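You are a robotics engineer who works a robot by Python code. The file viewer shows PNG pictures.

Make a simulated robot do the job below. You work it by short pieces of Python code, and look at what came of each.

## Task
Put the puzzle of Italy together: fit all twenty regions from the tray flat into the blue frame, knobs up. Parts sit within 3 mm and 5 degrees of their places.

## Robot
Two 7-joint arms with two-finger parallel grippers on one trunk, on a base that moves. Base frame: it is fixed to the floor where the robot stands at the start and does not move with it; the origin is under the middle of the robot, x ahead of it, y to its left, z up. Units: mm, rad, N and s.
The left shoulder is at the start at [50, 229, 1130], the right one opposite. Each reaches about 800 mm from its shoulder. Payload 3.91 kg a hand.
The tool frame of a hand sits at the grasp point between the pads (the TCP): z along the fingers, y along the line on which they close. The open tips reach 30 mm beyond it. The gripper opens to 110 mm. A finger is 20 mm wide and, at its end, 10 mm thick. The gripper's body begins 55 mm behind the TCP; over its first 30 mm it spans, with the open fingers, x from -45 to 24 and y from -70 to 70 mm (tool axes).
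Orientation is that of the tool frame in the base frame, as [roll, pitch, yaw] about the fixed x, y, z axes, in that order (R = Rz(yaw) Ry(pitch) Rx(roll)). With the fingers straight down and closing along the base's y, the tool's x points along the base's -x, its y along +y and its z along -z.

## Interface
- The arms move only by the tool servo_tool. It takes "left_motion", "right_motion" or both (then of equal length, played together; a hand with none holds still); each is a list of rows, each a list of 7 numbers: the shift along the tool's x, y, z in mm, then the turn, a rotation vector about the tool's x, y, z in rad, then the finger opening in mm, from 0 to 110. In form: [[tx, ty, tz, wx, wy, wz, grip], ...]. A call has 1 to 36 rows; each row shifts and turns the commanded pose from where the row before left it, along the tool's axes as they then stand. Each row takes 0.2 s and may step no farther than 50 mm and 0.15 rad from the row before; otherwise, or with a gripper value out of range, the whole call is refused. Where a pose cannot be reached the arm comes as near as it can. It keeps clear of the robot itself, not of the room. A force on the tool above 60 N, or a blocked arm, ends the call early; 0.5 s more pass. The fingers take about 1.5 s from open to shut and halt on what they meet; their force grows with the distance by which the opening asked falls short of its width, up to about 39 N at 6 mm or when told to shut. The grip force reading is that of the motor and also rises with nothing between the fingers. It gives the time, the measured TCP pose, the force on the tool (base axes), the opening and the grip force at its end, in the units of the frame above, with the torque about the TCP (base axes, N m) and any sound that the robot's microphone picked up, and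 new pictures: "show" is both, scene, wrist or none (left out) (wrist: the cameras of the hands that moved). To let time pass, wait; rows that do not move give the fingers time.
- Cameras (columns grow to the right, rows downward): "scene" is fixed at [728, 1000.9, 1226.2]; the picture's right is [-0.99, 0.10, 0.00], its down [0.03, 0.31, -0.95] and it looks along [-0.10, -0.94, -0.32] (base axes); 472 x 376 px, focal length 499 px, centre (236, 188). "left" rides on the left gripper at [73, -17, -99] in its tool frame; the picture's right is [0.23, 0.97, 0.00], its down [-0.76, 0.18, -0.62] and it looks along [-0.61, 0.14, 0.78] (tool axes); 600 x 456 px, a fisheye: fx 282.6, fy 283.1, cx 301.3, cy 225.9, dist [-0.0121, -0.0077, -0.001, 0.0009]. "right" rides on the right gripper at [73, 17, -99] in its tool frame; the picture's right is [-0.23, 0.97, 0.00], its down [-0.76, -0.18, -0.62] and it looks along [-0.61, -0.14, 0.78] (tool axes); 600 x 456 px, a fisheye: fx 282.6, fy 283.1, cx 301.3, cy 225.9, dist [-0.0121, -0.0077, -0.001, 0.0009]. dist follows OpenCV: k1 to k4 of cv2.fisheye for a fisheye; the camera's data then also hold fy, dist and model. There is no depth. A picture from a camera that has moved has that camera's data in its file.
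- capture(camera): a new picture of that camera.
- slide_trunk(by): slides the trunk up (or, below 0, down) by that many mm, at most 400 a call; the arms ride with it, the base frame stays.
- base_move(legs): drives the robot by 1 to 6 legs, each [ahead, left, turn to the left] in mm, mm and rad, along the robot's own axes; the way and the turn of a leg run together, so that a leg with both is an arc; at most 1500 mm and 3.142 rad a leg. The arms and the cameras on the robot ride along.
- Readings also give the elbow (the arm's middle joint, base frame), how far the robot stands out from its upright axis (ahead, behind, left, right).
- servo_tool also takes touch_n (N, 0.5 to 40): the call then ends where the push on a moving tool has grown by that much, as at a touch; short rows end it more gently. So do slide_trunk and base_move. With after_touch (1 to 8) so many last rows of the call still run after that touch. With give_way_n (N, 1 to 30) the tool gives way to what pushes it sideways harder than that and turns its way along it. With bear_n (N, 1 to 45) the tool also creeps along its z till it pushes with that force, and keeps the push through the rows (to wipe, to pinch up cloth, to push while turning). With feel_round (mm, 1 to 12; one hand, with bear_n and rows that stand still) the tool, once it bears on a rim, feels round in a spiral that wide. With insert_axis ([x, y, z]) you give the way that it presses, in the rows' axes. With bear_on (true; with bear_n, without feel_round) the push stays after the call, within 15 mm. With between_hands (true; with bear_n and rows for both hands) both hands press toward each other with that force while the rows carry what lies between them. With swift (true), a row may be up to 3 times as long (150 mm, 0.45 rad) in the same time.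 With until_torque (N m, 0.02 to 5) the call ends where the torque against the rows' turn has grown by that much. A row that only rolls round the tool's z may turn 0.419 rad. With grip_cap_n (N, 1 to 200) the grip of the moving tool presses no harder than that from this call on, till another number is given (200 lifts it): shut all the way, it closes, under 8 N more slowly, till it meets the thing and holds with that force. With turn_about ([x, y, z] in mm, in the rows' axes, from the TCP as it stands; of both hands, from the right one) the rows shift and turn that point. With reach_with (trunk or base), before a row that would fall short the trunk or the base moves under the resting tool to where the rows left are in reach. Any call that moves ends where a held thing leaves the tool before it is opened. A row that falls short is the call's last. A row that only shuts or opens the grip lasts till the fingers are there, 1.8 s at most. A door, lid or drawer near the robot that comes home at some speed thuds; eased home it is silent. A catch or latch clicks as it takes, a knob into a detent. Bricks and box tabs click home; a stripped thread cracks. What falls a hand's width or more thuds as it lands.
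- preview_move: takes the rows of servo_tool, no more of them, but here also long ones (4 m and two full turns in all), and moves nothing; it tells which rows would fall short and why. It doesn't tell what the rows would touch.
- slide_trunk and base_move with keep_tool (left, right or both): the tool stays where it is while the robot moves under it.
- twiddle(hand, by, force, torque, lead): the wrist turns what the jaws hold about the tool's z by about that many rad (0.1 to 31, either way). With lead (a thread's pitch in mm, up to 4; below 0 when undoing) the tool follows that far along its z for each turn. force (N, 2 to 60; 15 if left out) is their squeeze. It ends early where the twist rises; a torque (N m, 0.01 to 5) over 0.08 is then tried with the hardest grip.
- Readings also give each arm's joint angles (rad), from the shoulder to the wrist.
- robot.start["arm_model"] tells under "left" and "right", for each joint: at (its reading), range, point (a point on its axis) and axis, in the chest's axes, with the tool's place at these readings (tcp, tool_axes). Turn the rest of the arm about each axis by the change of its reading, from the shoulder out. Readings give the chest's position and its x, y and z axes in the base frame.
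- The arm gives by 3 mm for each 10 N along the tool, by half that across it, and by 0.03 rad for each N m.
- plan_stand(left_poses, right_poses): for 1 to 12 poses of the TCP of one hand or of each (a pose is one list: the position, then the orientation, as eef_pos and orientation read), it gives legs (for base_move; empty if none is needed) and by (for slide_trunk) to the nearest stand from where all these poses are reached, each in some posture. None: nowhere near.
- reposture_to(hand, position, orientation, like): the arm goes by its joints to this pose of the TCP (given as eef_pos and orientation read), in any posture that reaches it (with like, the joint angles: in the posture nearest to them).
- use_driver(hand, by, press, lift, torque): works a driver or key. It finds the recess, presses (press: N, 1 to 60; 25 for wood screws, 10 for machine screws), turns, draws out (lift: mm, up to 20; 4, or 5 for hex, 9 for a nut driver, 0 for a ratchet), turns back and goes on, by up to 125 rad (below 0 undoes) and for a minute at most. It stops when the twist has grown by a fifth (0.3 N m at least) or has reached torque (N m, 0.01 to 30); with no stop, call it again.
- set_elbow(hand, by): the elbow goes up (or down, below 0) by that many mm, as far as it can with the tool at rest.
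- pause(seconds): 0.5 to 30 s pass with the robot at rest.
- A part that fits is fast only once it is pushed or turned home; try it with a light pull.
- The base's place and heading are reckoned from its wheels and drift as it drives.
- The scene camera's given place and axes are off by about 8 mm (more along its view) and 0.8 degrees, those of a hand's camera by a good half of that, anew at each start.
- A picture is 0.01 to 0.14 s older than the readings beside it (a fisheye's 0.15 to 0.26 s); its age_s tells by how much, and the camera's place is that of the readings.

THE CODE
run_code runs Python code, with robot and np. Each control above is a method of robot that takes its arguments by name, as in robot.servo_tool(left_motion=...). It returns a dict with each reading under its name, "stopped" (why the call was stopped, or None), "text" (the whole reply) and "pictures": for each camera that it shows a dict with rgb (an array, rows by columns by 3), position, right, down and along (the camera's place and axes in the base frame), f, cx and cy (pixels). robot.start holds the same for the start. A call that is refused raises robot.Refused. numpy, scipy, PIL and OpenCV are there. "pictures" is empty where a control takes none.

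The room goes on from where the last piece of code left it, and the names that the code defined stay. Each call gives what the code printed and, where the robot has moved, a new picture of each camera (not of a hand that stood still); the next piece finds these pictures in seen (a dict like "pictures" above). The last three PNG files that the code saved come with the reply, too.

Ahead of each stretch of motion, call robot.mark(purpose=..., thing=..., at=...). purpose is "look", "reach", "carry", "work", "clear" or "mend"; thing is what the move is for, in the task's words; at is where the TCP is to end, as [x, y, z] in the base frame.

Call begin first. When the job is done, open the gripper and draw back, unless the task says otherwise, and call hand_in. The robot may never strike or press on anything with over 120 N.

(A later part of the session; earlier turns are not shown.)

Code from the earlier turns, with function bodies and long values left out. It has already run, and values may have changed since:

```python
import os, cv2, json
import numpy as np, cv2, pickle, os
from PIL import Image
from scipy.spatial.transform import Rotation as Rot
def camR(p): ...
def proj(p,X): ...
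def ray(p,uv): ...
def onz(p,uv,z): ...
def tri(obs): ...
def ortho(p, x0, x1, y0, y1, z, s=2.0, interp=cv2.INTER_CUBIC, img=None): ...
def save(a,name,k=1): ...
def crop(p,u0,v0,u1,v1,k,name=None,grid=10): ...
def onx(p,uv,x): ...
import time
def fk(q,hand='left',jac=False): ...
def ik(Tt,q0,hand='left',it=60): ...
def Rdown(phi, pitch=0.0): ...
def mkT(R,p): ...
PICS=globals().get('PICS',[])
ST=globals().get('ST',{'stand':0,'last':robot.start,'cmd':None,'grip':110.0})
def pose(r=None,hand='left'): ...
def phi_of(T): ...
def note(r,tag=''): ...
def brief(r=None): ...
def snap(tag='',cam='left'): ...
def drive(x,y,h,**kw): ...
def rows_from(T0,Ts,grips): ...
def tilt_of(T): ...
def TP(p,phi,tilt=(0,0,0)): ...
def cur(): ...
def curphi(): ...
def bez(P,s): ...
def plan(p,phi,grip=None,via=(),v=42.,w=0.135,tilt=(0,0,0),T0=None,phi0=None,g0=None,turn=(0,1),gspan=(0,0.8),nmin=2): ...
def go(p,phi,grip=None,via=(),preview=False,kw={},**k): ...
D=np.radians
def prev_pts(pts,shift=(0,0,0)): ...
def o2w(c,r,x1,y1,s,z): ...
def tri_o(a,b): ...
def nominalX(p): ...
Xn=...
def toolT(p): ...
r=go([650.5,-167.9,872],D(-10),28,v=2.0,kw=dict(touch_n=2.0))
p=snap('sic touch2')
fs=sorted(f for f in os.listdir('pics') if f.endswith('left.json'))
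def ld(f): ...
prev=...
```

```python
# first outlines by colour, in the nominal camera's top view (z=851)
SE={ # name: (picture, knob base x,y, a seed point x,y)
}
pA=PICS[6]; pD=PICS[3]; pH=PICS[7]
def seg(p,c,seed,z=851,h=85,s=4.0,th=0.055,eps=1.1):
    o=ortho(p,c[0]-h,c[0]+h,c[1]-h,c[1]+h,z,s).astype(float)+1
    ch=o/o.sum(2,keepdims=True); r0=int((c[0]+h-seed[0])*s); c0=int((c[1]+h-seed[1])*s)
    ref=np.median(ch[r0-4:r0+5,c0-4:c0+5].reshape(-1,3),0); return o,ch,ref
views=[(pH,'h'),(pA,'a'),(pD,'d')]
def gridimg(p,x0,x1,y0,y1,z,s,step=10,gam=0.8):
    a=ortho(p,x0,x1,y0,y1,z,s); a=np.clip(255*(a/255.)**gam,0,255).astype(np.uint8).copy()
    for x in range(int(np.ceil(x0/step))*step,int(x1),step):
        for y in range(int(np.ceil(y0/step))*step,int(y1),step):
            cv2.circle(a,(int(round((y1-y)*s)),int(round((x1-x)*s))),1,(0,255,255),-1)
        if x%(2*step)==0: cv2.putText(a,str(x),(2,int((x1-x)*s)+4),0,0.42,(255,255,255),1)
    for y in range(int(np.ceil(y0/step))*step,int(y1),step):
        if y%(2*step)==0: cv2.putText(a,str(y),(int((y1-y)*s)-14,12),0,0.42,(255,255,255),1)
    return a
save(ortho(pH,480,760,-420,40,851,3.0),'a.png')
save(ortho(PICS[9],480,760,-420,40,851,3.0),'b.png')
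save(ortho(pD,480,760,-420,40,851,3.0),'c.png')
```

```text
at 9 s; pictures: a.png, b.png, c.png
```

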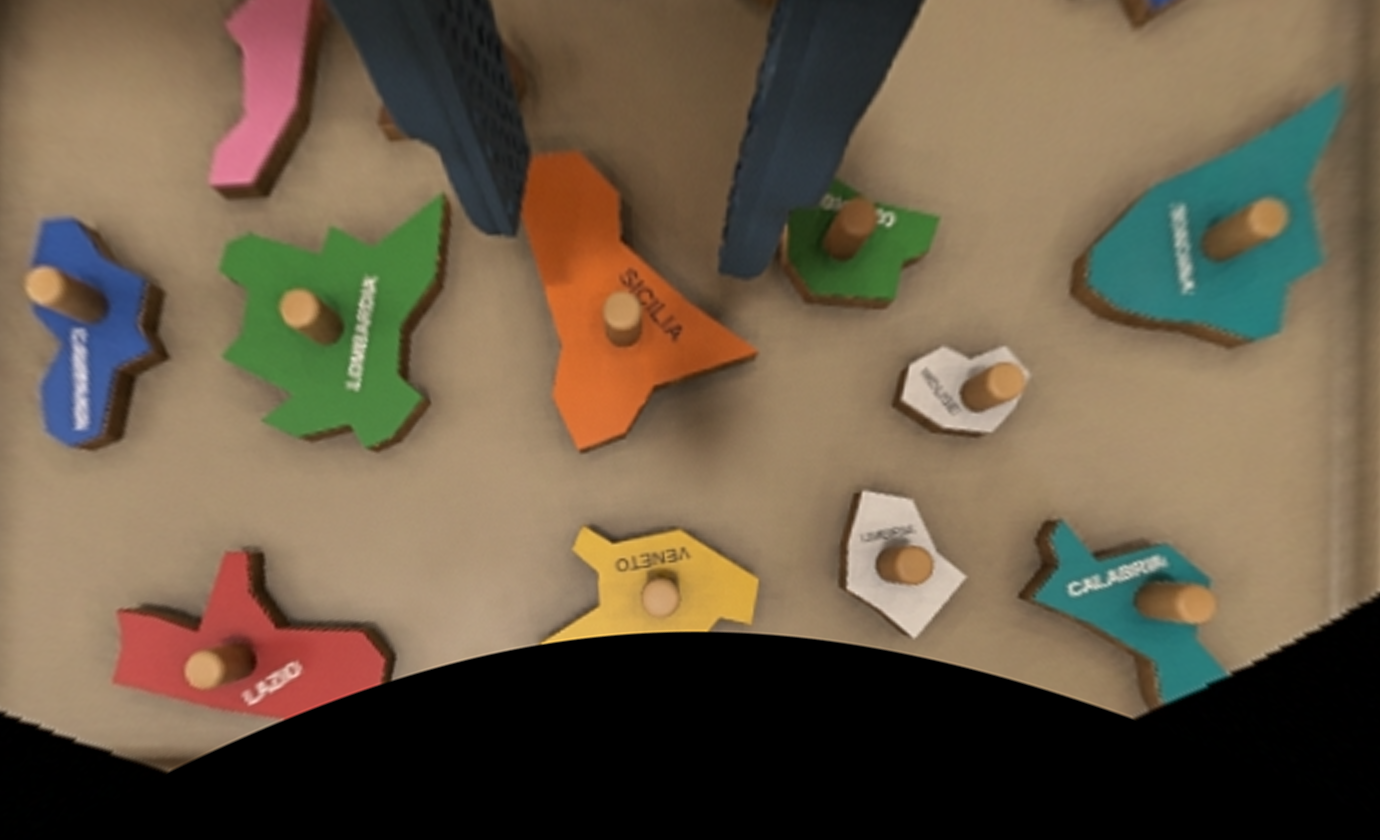

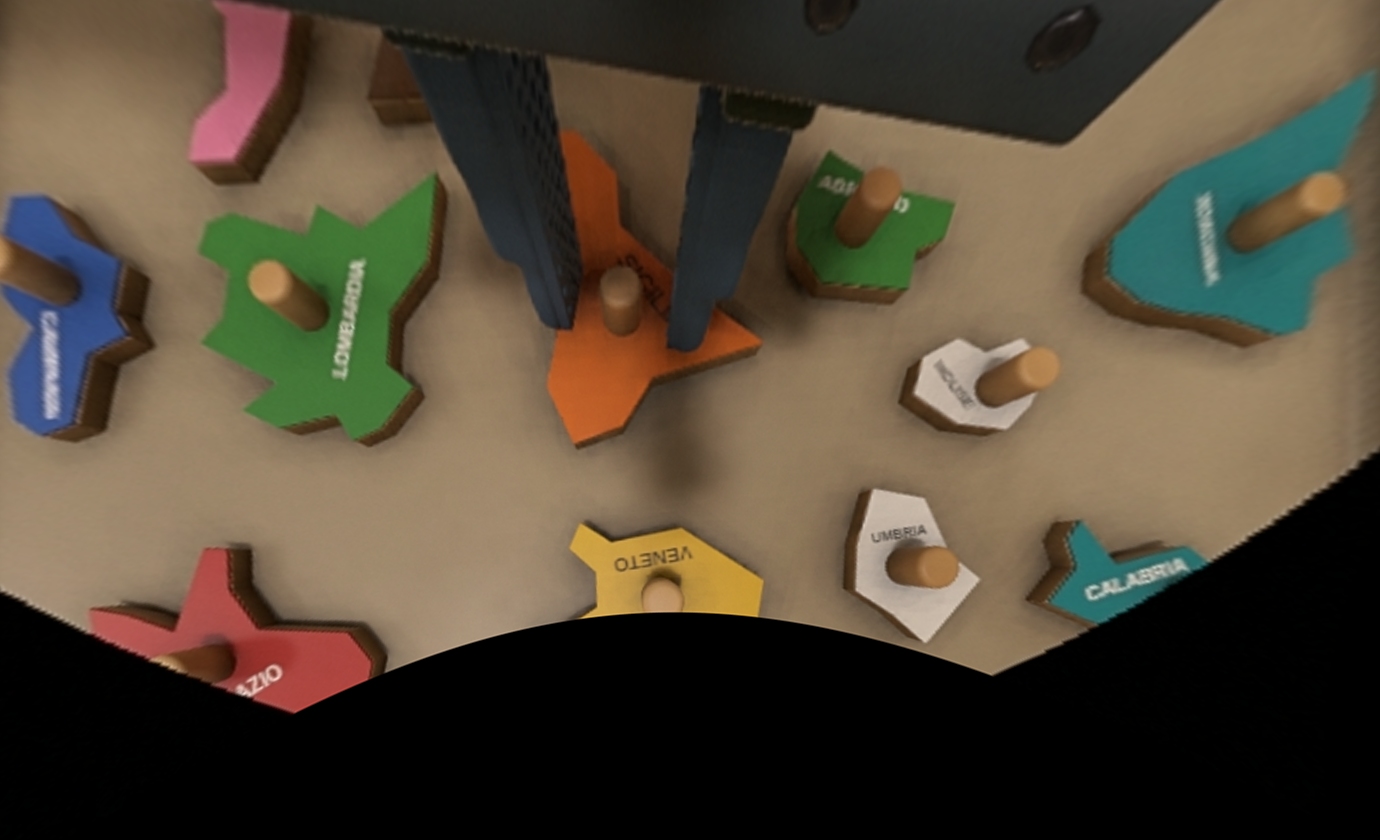

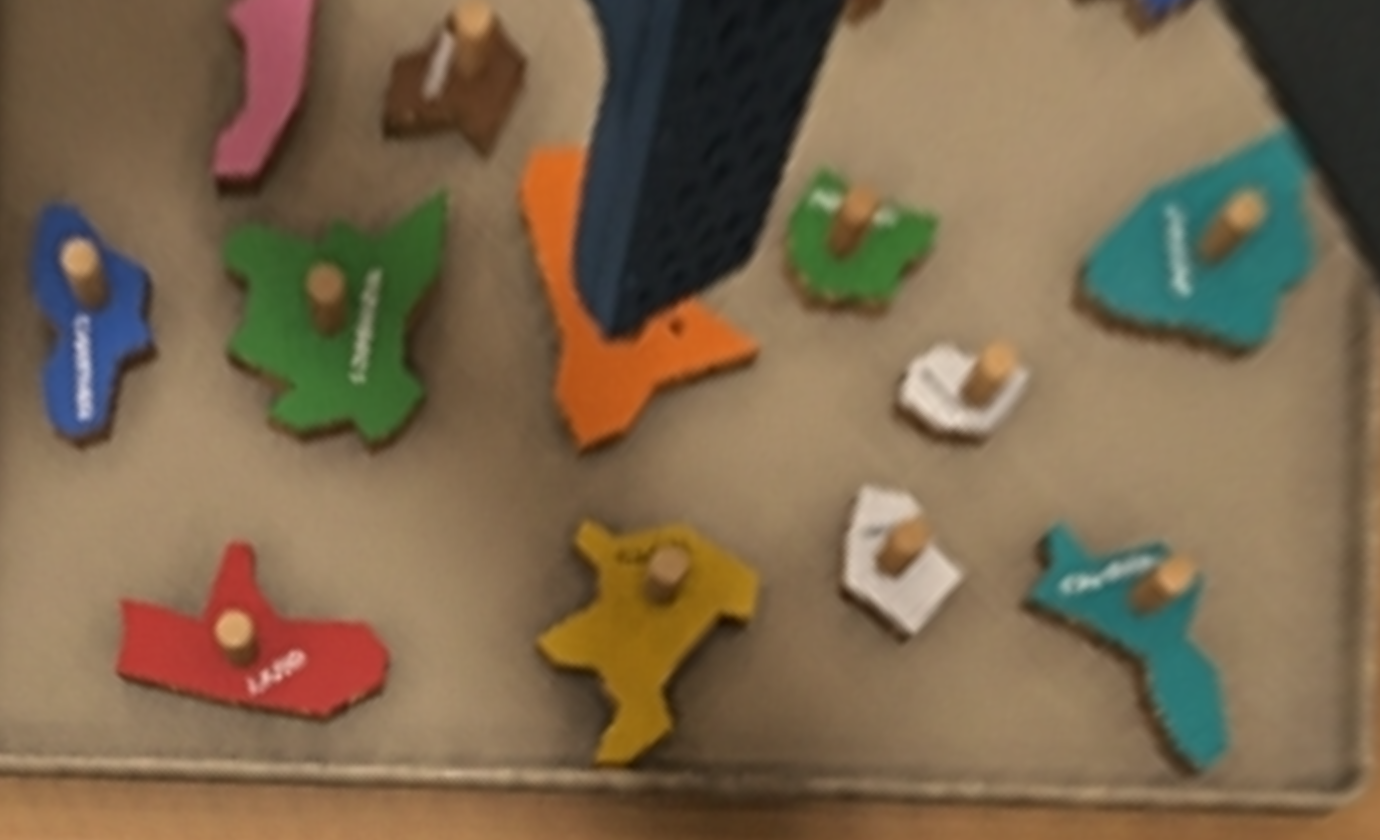

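```python
mot3=r'''
def go(p,phi,grip=None,via=(),preview=False,kw={},still=2,quiet=False,**k):
    Ts,G=plan(p,phi,grip,via,**k); Ts+= [Ts[-1]]*still; G+=[G[-1]]*still; rows=rows_from(cur(),Ts,G)
    if preview: return robot.preview_move(left_motion=rows[:36])['text'],len(rows)
    for i in range(0,len(rows),36):
        r=note(robot.servo_tool(left_motion=rows[i:i+36],**kw),'go')
        if r['stopped']: break
    ST['grip']=G[-1]; ST['phi']=phi; ST['cmd']=None if r['stopped'] else Ts[-1]
    if not quiet:
        brief(r); T=pose(r); print('  err',(T[:3,3]-Ts[-1][:3,3]).round(2),np.degrees(Rot.from_matrix(T[:3,:3]@Ts[-1][:3,:3].T).as_rotvec()).round(2),'rows',len(rows))
    return r
def rows(rs,quiet=False,**kw):
    T=cur()
    r=note(robot.servo_tool(left_motion=[[float(v) for v in a] for a in rs],**kw),'rows')
    for a in rs: T=T@mkT(Rot.from_rotvec(a[3:6]).as_matrix(),a[:3])
    ST['grip']=rs[-1][6]; ST['cmd']=None if r['stopped'] else T
    if not quiet: brief(r)
    return r
def snap(tag='',cam='left'):
    r=robot.capture(camera=cam); p=dict(r['pictures'][cam]); 
    p.update(tag=tag,cam=cam,stand=ST['stand'],T=pose(),open=ST['last']['left_opening'],q=ST['last']['left_joint angles'],id=len(PICS),cmd=ST['cmd'],F=ST['last']['left_ft_force'],held=ST.get('held'),placed=list(ST.get('placed',[])))
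    PICS.append(p); pickle.dump(p,open('st/p%03d.pkl'%p['id'],'wb')); return p
'''
open('mot3.py','w').write(mot3); exec(mot3)
ST['cmd']=TP(toolT(PICS[9])[:3,3],D(-10))
r=rows([[0,0,-3,0,0,0,24],[0,0,0,0,0,0,0],[0,0,0,0,0,0,0],[0,0,0,0,0,0,0]])
ST['held']='Sicilia'
p=snap('sic grip'); print(toolT(p)[:3,3],np.degrees(tilt_of(toolT(p))),r['text'][-300:])
save(np.hstack([crop(PICS[9],210,90,390,270,4),crop(p,210,90,390,270,4)]),'a.png')
```

```text
t 10.0 p [ 651.4 -167.6  896.9] phi -10.00 zax [-1. -1.] F [-0.2, 0.4, -0.2] M [0.0, 0.02, 0.04] open 10.6 38.6 q [1.593, 1.117, -1.737, 1.815, -1.597, 1.426, -1.564] elb [683.7, 127.2, 1130.7] stop None
[ 650.28 -168.92  895.98] [-0.1  -0.06 -0.  ] oints allow a turn about the tool's z of: [1.396, -4.538]
trunk travel left (down, up): [-350.0, 153.0]
robot x, y, heading: [151.0, 55.4, -1.054]
stands out: [502.0, 295.0, 564.0, 458.0]
chest position: [151.4, 58.4, 1130.1]
chest axes: [[0.4947, -0.869, 0.0], [0.869, 0.4947, 0.0], [0.0, 0.0, 1.0]]
at 10 s; pictures: scene, left, a.png
```

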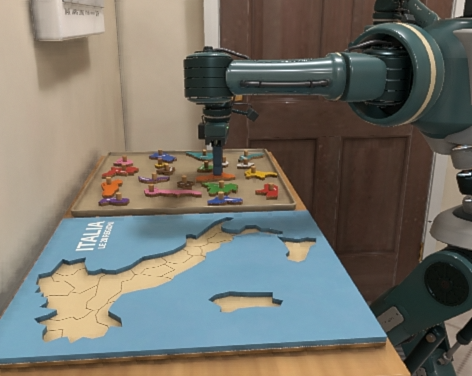

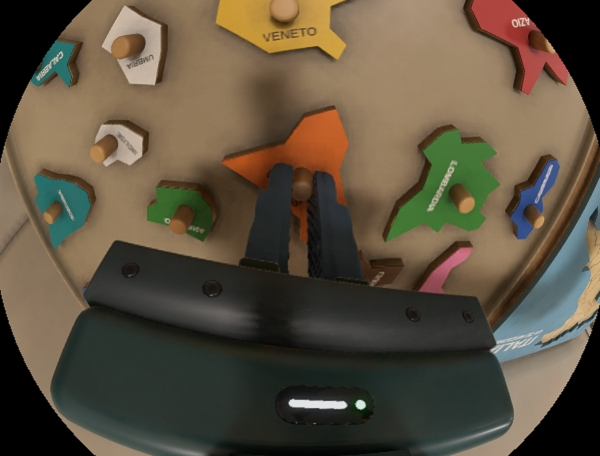

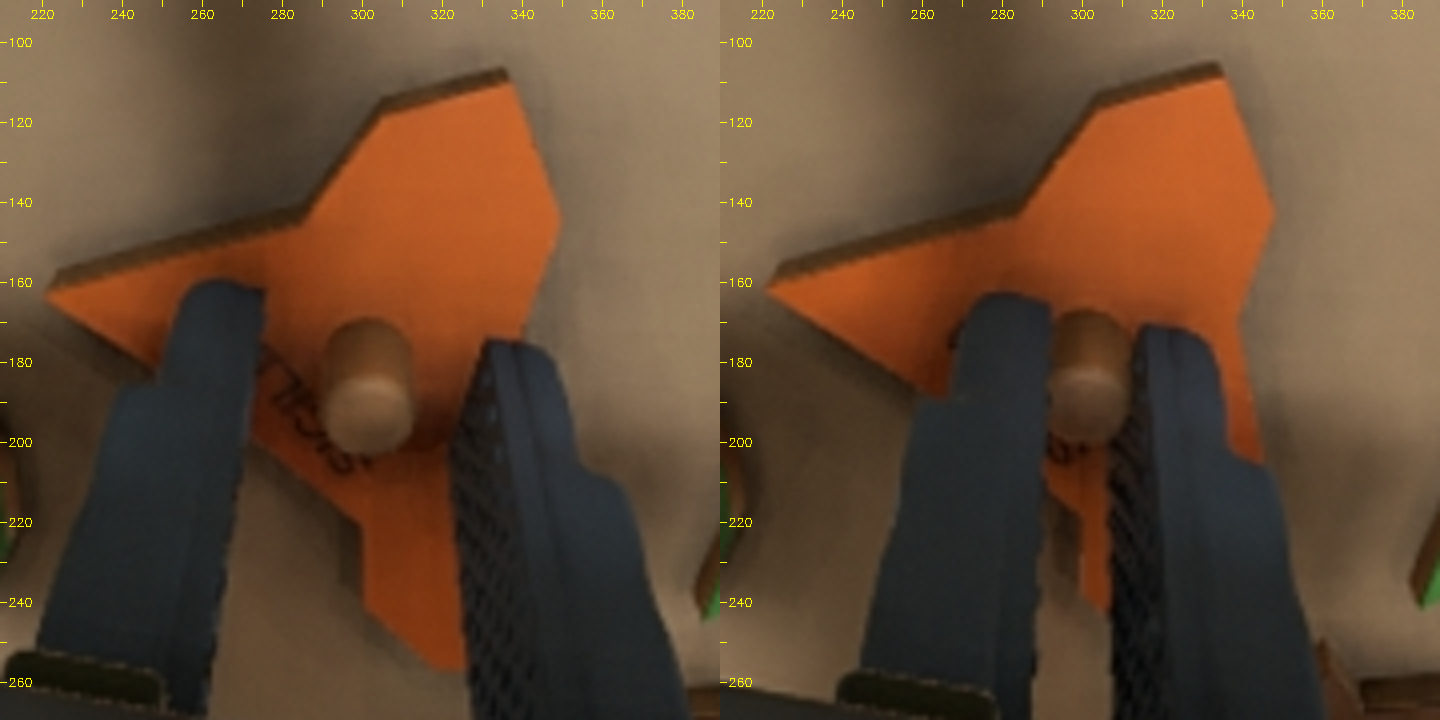

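```python
for dz in (60,90,120,150):
    print(dz,prev_pts([(650,-168,897+dz,-10),(640,130,1040,15),(548,255,930,35),(548,255,895,35)],shift=(0,0,dz)))
    print(dz,prev_pts([(650,-168,897+dz,-10),(720,130,980,15),(680,405,930,60),(680,405,895,60)],shift=(0,0,dz)))
def Trobot(T,base=None,trunk=1130.):
    bx,by,bh=base if base is not None else ST['last']['robot x, y, heading']
    return np.linalg.inv(mkT(Rot.from_euler('z',bh).as_matrix(),[bx,by,trunk]))@T
q=np.array(ST['last']['left_joint angles'])
print(fk(q)[:3,3],Trobot(pose())[:3,3])
for dz in (90,150):
    q=np.array(ST['last']['left_joint angles'])
    for (x,y,z,f) in [(645,0,1010,0),(640,130,1040,15),(600,200,980,25),(548,255,930,35),(548,255,895,35)]:
        q,e,pts=ik(Trobot(TP([x,y,z],D(f)),trunk=1130+dz),q); print(dz,q,round(e,1),pts[3])
```

```text
60 left hand would fall short: row 3 (row 3: joint 2, 4 at its end (1 is at the shoulder); short by 90.0 mm and 0.157 rad; another posture of the arm reaches the last pose; with reach_with the robot looks for a place from which the rows are in reach)
60 every row is in reach
90 every row is in reach
90 every row is in reach
120 every row is in reach
120 every row is in reach
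150 every row is in reach
150 every row is in reach
[ 443.75  323.21 -233.47] [ 441.12  324.87 -233.1 ]
90 [ 1.66  1.72 -1.73  2.25 -1.62  1.53 -1.55] 0.0 [ 24.79 538.53  -5.32]
90 [ 1.7   2.22 -1.6   2.37 -1.57  1.68 -1.67] 0.0 [-120.92  487.3   -23.18]
90 [ 1.53  2.54 -1.79  2.46 -1.73  1.39 -1.73] 4.0 [-193.61  421.6     5.75]
90 [ 0.89  2.54 -2.01  2.47 -1.91  0.62 -1.51] 1.0 [-144.93  420.4   147.78]
90 [ 0.99  2.44 -2.15  2.41 -2.08  0.62 -1.38] 0.0 [-143.9   442.5   115.29]
150 [ 1.52  1.68 -1.83  2.22 -1.75  1.33 -1.53] 0.0 [ 35.66 539.24  -4.37]
150 [ 1.53  2.2  -1.75  2.36 -1.71  1.4  -1.66] 0.0 [-117.74  490.39    3.1 ]
150 [ 1.48  2.45 -2.03  2.39 -1.91  1.17 -1.66] 0.0 [-177.49  440.1    12.53]
150 [ 1.32  2.54 -2.29  2.36 -2.12  0.83 -1.52] 0.0 [-191.59  417.89   49.26]
150 [ 1.42  2.48 -2.43  2.28 -2.22  0.81 -1.47] 0.0 [-186.15  429.67   20.83]
at 10 s; pictures: scene
```

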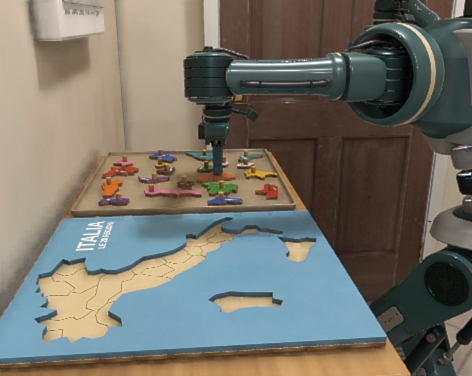

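```python
robot.mark(purpose='carry',thing='Sicilia',at=[548,250,900])
r=note(robot.slide_trunk(by=145),'trunk'); brief(r); print(r['trunk travel left (down, up)'],r['chest position'],r['stands out'])
ST['cmd']=mkT(ST['cmd'][:3,:3],ST['cmd'][:3,3]+[0,0,145])
p=snap('sic lifted'); print(toolT(p)[:3,3])
r=go([660,150,1045],D(20),0)
p=snap('frame A'); print(toolT(p)[:3,3])
save(ortho(p,480,1000,60,530,860,2.2),'a.png')
```

```text
t 12.2 p [ 650.8 -168.4 1041.8] phi -10.00 zax [-1. -1.] F [0.3, 0.1, -0.1] M [-0.02, 0.03, 0.01] open 10.6 39.2 q [1.611, 1.117, -1.751, 1.817, -1.59, 1.424, -1.564] elb [685.7, 128.8, 1275.3] stop None
[-495.0, 8.0] [150.8, 57.0, 1272.8] [502.0, 295.0, 564.0, 457.0]
[ 650.06 -168.26 1041.06]
t 14.8 p [ 661.4  150.8 1044.2] phi 19.97 zax [-3.  2.] F [-0.3, 0.0, 0.2] M [-0.05, 0.03, 0.01] open 10.6 38.6 q [1.576, 2.236, -1.737, 2.281, -1.679, 1.454, -1.686] elb [510.9, 407.8, 1273.5] stop None
  err [ 1.4  0.8 -0.8] [ 0.1   0.16 -0.03] rows 12
[ 660.4   149.78 1044.22]
at 15 s; pictures: scene, right, left, a.png
```

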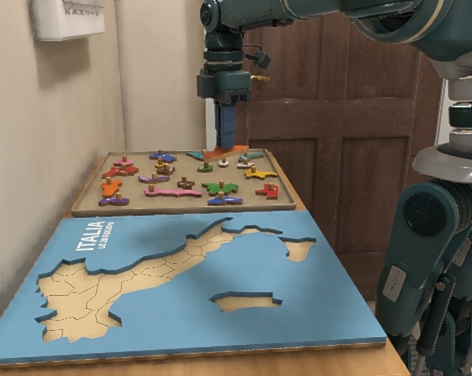

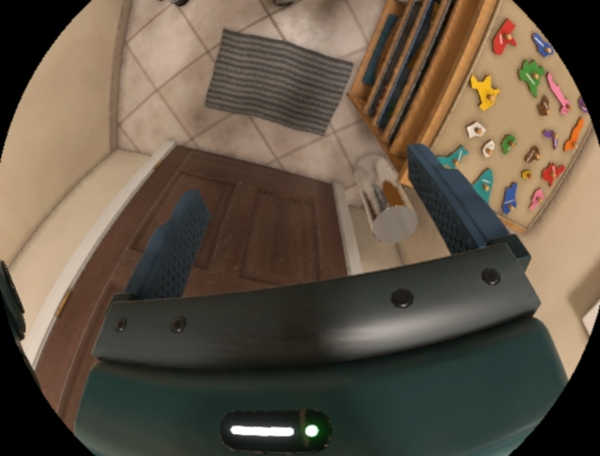

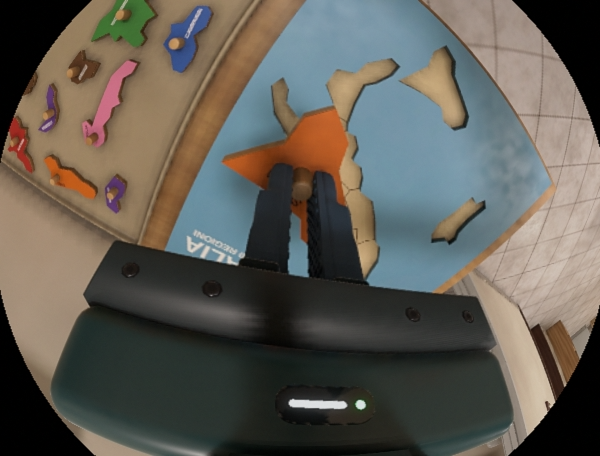

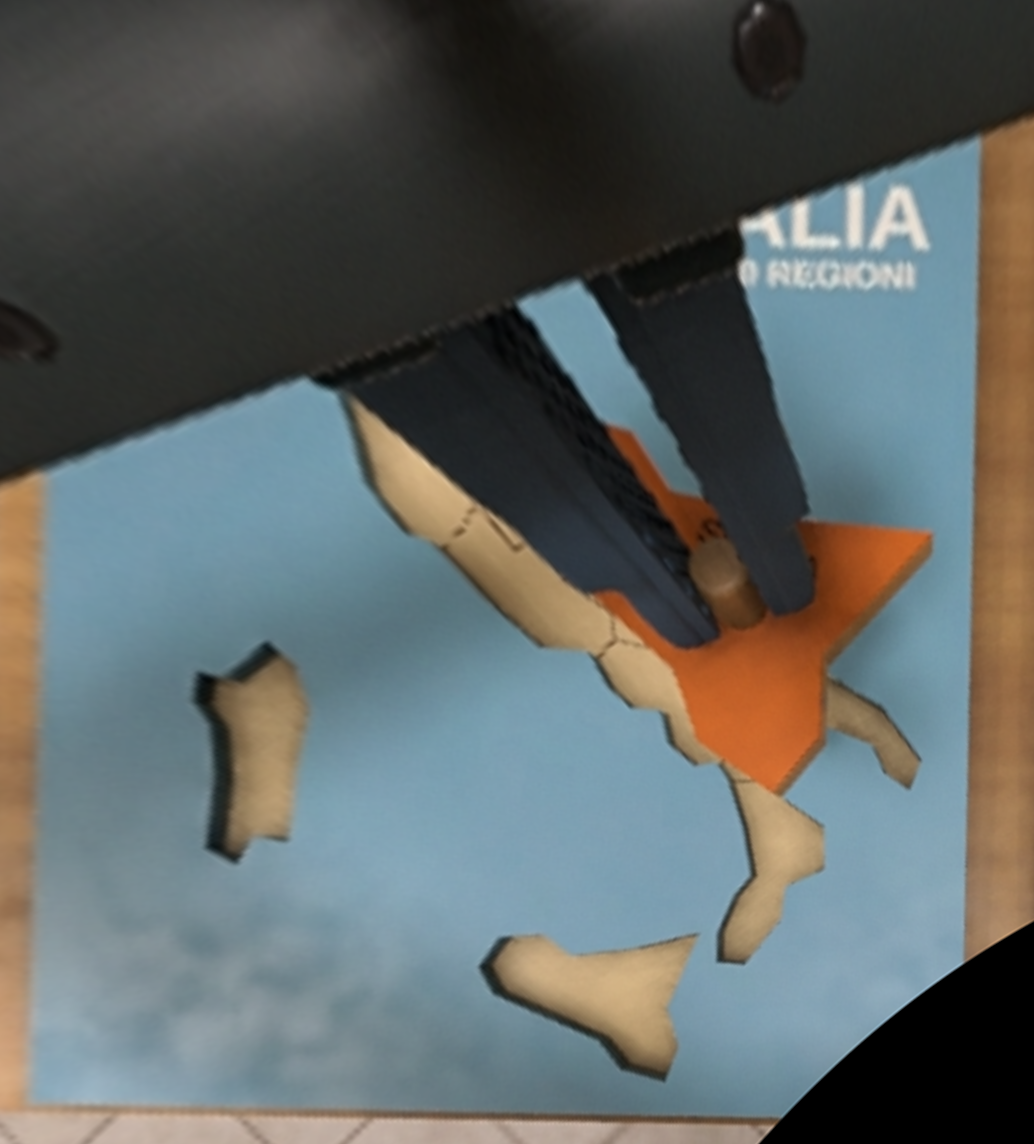

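```python
vis=r'''
import scipy.sparse as sp
from scipy.special import erf
from scipy.ndimage import map_coordinates
from scipy.linalg import cho_factor,cho_solve
inv=np.linalg.inv
def rv(w): return Rot.from_rotvec(w).as_matrix()
def se2(x,y,t,z=0.): return mkT(Rot.from_euler('z',t).as_matrix(),[x,y,z])
def tf(T,P): P=np.atleast_2d(P); return P@T[:3,:3].T+T[:3,3]
def v3(V,z=0.): V=np.atleast_2d(V); return np.c_[V,np.full(len(V),z)]
def area(V): return 0.5*np.sum(V[:,0]*np.roll(V[:,1],-1)-V[:,1]*np.roll(V[:,0],-1))
def ccw(V): V=np.array(V,float); return V if area(V)>0 else V[::-1].copy()
def cam(p,Tc=None):
    Tc=p['Tc'] if Tc is None else Tc; q=dict(p); q.update(position=Tc[:3,3],right=Tc[:3,0],down=Tc[:3,1],along=Tc[:3,2]); return q
def toolmeas(p):
    A=toolT(p); B=p['T']; return mkT(Rot.from_matrix([A[:3,:3],B[:3,:3]]).mean().as_matrix(),(A[:3,3]+B[:3,3])/2)
def prior(p): return se2(*W['S'].get(p['stand'],(0,0,0)))@toolmeas(p)@W['X']
BODY=np.array([(0,456),(0,330),(70,300),(74,283),(112,236),(200,250),(300,268),(400,283),(489,289),(502,345),(600,345),(600,456)])
def fill(m,uv): 
    if np.all(np.isfinite(uv)): cv2.fillPoly(m,[np.round(uv*8).astype(np.int32)],255,shift=3)
def dens(P,step=6.):
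    out=[]
    for a,b in zip(P,np.roll(P,-1,0)):
        n=max(1,int(np.linalg.norm(b-a)/step)); out+= [a+(b-a)*k/n for k in range(n)]
    return np.array(out)
def prism(m,c,T,V,h):
    Vd=dens(V); a=proj(c,tf(T,v3(Vd))); b=proj(c,tf(T,v3(Vd,-h))); fill(m,a); fill(m,b)
    for i in range(len(a)): fill(m,np.array([a[i-1],a[i],b[i],b[i-1]]))
CIRC=np.c_[np.cos(np.arange(16)*np.pi/8),np.sin(np.arange(16)*np.pi/8)]
def knobmask(m,c,T,K,r=6.4):
    uv=proj(c,tf(T,np.r_[v3(K+r*CIRC),v3(K+r*CIRC,W['hk'])])); fill(m,cv2.convexHull(uv.astype(np.float32))[:,0])
def gripmask(p):
    m=np.zeros((456,600),np.uint8); fill(m,BODY.astype(float)); c=cam(p,Xn); o=p['open']/2
    for s in (-1,1):
        for box in ([(11.5,-1,31),(11.5,10.5,31),(12.5,-1,5),(12.5,11.5,5)],[(12.5,-1,12),(12.5,17,12),(14,-1,-56),(14,19,-56)],[(20,-1,-46),(20,20,-46),(20,-1,-60),(20,20,-60)]):
            P=np.array([(sx*x,s*(o+y),z) for x,y,z in box for sx in (-1,1)],float); P=np.array([a+(b-a)*t for a in P for b in P for t in (0,.33,.66)])
            fill(m,cv2.convexHull(proj(c,P).astype(np.float32))[:,0])
    yy,xx=np.mgrid[:456,:600]; m[np.hypot(xx-301.3,yy-225.9)>292]=255; m[:2]=255; m[:,:2]=255; m[:,-2:]=255
    return m
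def Phi(x): return 0.5*(1+erf(x/1.41421))
def lin(p):
    a=(p['rgb'].astype(np.float32)/255)**W.get('gam',1.0); return a
def measure(p,c,A,B,kind,mask,rng=2.0,h=8.,chunk=5.,side=(.30,.20,.11),img=None,wfree=False):
    """edge A->B (3D), the top face lies to its left seen from above. returns pixel, weight"""
    L=np.linalg.norm(B-A); ua,ub=proj(c,[A,B]); 
    if not(np.all(np.isfinite(ua+ub))): return []
    if ((A+B)/2-c['position'])@c['along']<0: return []
    Lp=np.linalg.norm(ub-ua); end=1.8
    if Lp<2*end+1.5: return []
    n=max(1,int(round((Lp-2*end)/chunk))); m=5; t=(end+(np.arange(n*m)+.5)/(n*m)*(Lp-2*end))/Lp
    P=A+(B-A)*t[:,None]; u=proj(c,P); tg=proj(c,P+(B-A)/L*0.05)-u; tg/=np.linalg.norm(tg,axis=1)[:,None]
    out3=np.cross(B-A,[0,0,1.])/L; nn=np.c_[tg[:,1],-tg[:,0]]; o=proj(c,P+out3*0.05)-u; sc=np.sum(o*nn,1)/0.05; nn*=np.sign(sc)[:,None]; sc=np.abs(sc)
    ws=np.maximum(0,np.sum((proj(c,P-[0,0,h])-u)*nn,1)).reshape(n,m).mean(1)
    half=rng+2.0; s=np.arange(-half,half+.01,.25); Q=u[:,None]+nn[:,None]*s[None,:,None]
    ok=(Q[...,0]>1)&(Q[...,0]<598)&(Q[...,1]>1)&(Q[...,1]<454); Qi=np.clip(np.round(Q).astype(int),0,[599,455]); ok&=mask[Qi[...,1],Qi[...,0]]==0
    ok=ok.all(1).reshape(n,m).all(1)
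    if not ok.any(): return []
    pr=cv2.remap(img,Q[...,0].astype(np.float32),Q[...,1].astype(np.float32),cv2.INTER_CUBIC).reshape(n,m,len(s),3).mean(1)
    s0=np.arange(-rng,rng+.01,.125); sg=W.get('sg',0.75); res=[]
    for k in np.where(ok)[0]:
        y=pr[k]
        if kind=='line':
            g=y.mean(1); Bs=np.stack([np.ones((len(s0),len(s))),np.tile(s,(len(s0),1)),np.exp(-.5*((s[None]-s0[:,None])/(sg+.15))**2)],2)
            co=np.linalg.solve(Bs.transpose(0,2,1)@Bs,(Bs.transpose(0,2,1)@g)[...,None])[...,0]; e=(((Bs@co[...,None])[...,0]-g)**2).mean(1); e[co[:,2]>0]=9
            j=e.argmin(); con=-co[j,2]
            if con<0.04*co[j,0] or np.sqrt(e[j])>0.16*con: continue
        else:
            best=None
            for w_ in ([ws[k]] if not wfree else [g_*sc[k*m+2] for g_ in (0.4,0.8,1.2,1.7,2.3,3.0)]):
                f1=Phi((s[None]-s0[:,None])/sg); f2=Phi((s[None]-s0[:,None]-w_)/sg); Bs=np.stack([1-f1,f1-f2,f2],2)
                wt=np.exp(-.5*(np.maximum(0,np.abs(s[None]-s0[:,None])-1.8)/1.0)**2)+0.05
                Bw=Bs*wt[...,None]; lam=np.diag([1e-4,0.35,1e-3]); pri=np.array([y[0],np.array(side)**W.get('gam',1.0),y[-1]])
                co=np.linalg.solve(Bw.transpose(0,2,1)@Bs+lam,Bw.transpose(0,2,1)@y+lam@pri)
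                e=((((Bs@co-y)**2).sum(2)*wt).sum(1)+0.35*((co[:,1]-pri[1])**2).sum(1))/wt.sum(1)
                con_=np.maximum(np.linalg.norm(co[:,0]-co[:,1],axis=1)*min(1,w_/1.5),np.linalg.norm(co[:,0]-co[:,2],axis=1)*(w_<3))
                e=e/(con_**2+1e-4)
                if best is None or e.min()<best[0].min(): best=(e,con_,co)
            e,con_,co=best; j=e.argmin(); con=con_[j]
            if con<0.05 or np.sqrt(e[j])>0.13: continue
            if kind!='top':
                ref=np.array(kind); a=co[j,0]
                if a@ref/np.linalg.norm(a)/np.linalg.norm(ref)<0.985: continue
        if j==0 or j==len(s0)-1: continue
        d=e[j-1]-2*e[j]+e[j+1]; x=s0[j]+(0.125*0.5*(e[j-1]-e[j+1])/d if 0<d<5 else 0)
        i=k*m+2; res.append((*(u[i]+nn[i]*x),min(1.,con/0.15)*np.sqrt(min(1,(Lp-2*end)/n/chunk)),x,sc[i]))
    return res
def camray(p,uv): return ray(cam(p,np.eye(4)),uv)
def edge_res(A,B,C,d):
    a=A-C; b=B-C; n=np.cross(a,b); N=np.linalg.norm(n,axis=1)[:,None]/283.
    return (n*d).sum(1)/N[:,0],np.cross(b,d)/N,np.cross(d,a)/N,np.cross(d,n)/N
def dpose(T,T0): return np.r_[T[:3,3]-T0[:3,3],Rot.from_matrix(T[:3,:3]@T0[:3,:3].T).as_rotvec()]
def upd(T,x): return mkT(rv(x[3:])@T[:3,:3],T[:3,3]+x[:3])
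'''
open('vis.py','w').write(vis); exec(vis)
W={'X':Xn.copy(),'S':{},'hk':17.,'zt':864.8,'zf':867.,'zb':859.,'th':8.}
for q in PICS:
    if q['cam']=='left': q['Tc']=prior(q)
def showmask(p,m):
    a=p['rgb'].copy(); cs,_=cv2.findContours(m,cv2.RETR_LIST,cv2.CHAIN_APPROX_NONE); cv2.drawContours(a,cs,-1,(255,0,255),1); return a
save(np.vstack([np.hstack([showmask(PICS[i],gripmask(PICS[i]))[100:340] for i in ii]) for ii in ((6,7),(9,12))]),'a.png',1.2)
print([(q['id'],q['tag']) for q in PICS])
save(ortho(cam(PICS[12]),480,1000,-450,70,864.8,2.2),'b.png')
```

```text
[(0, 'start'), (1, 'start'), (2, 'start'), (3, 'after drive'), (4, 'scene1'), (5, 'right1'), (6, 'tray A'), (7, 'sic hover'), (8, 'sic low'), (9, 'sic touch'), (10, 'sic touch2'), (11, 'sic grip'), (12, 'sic lifted'), (13, 'frame A')]
at 15 s; pictures: a.png, b.png
```

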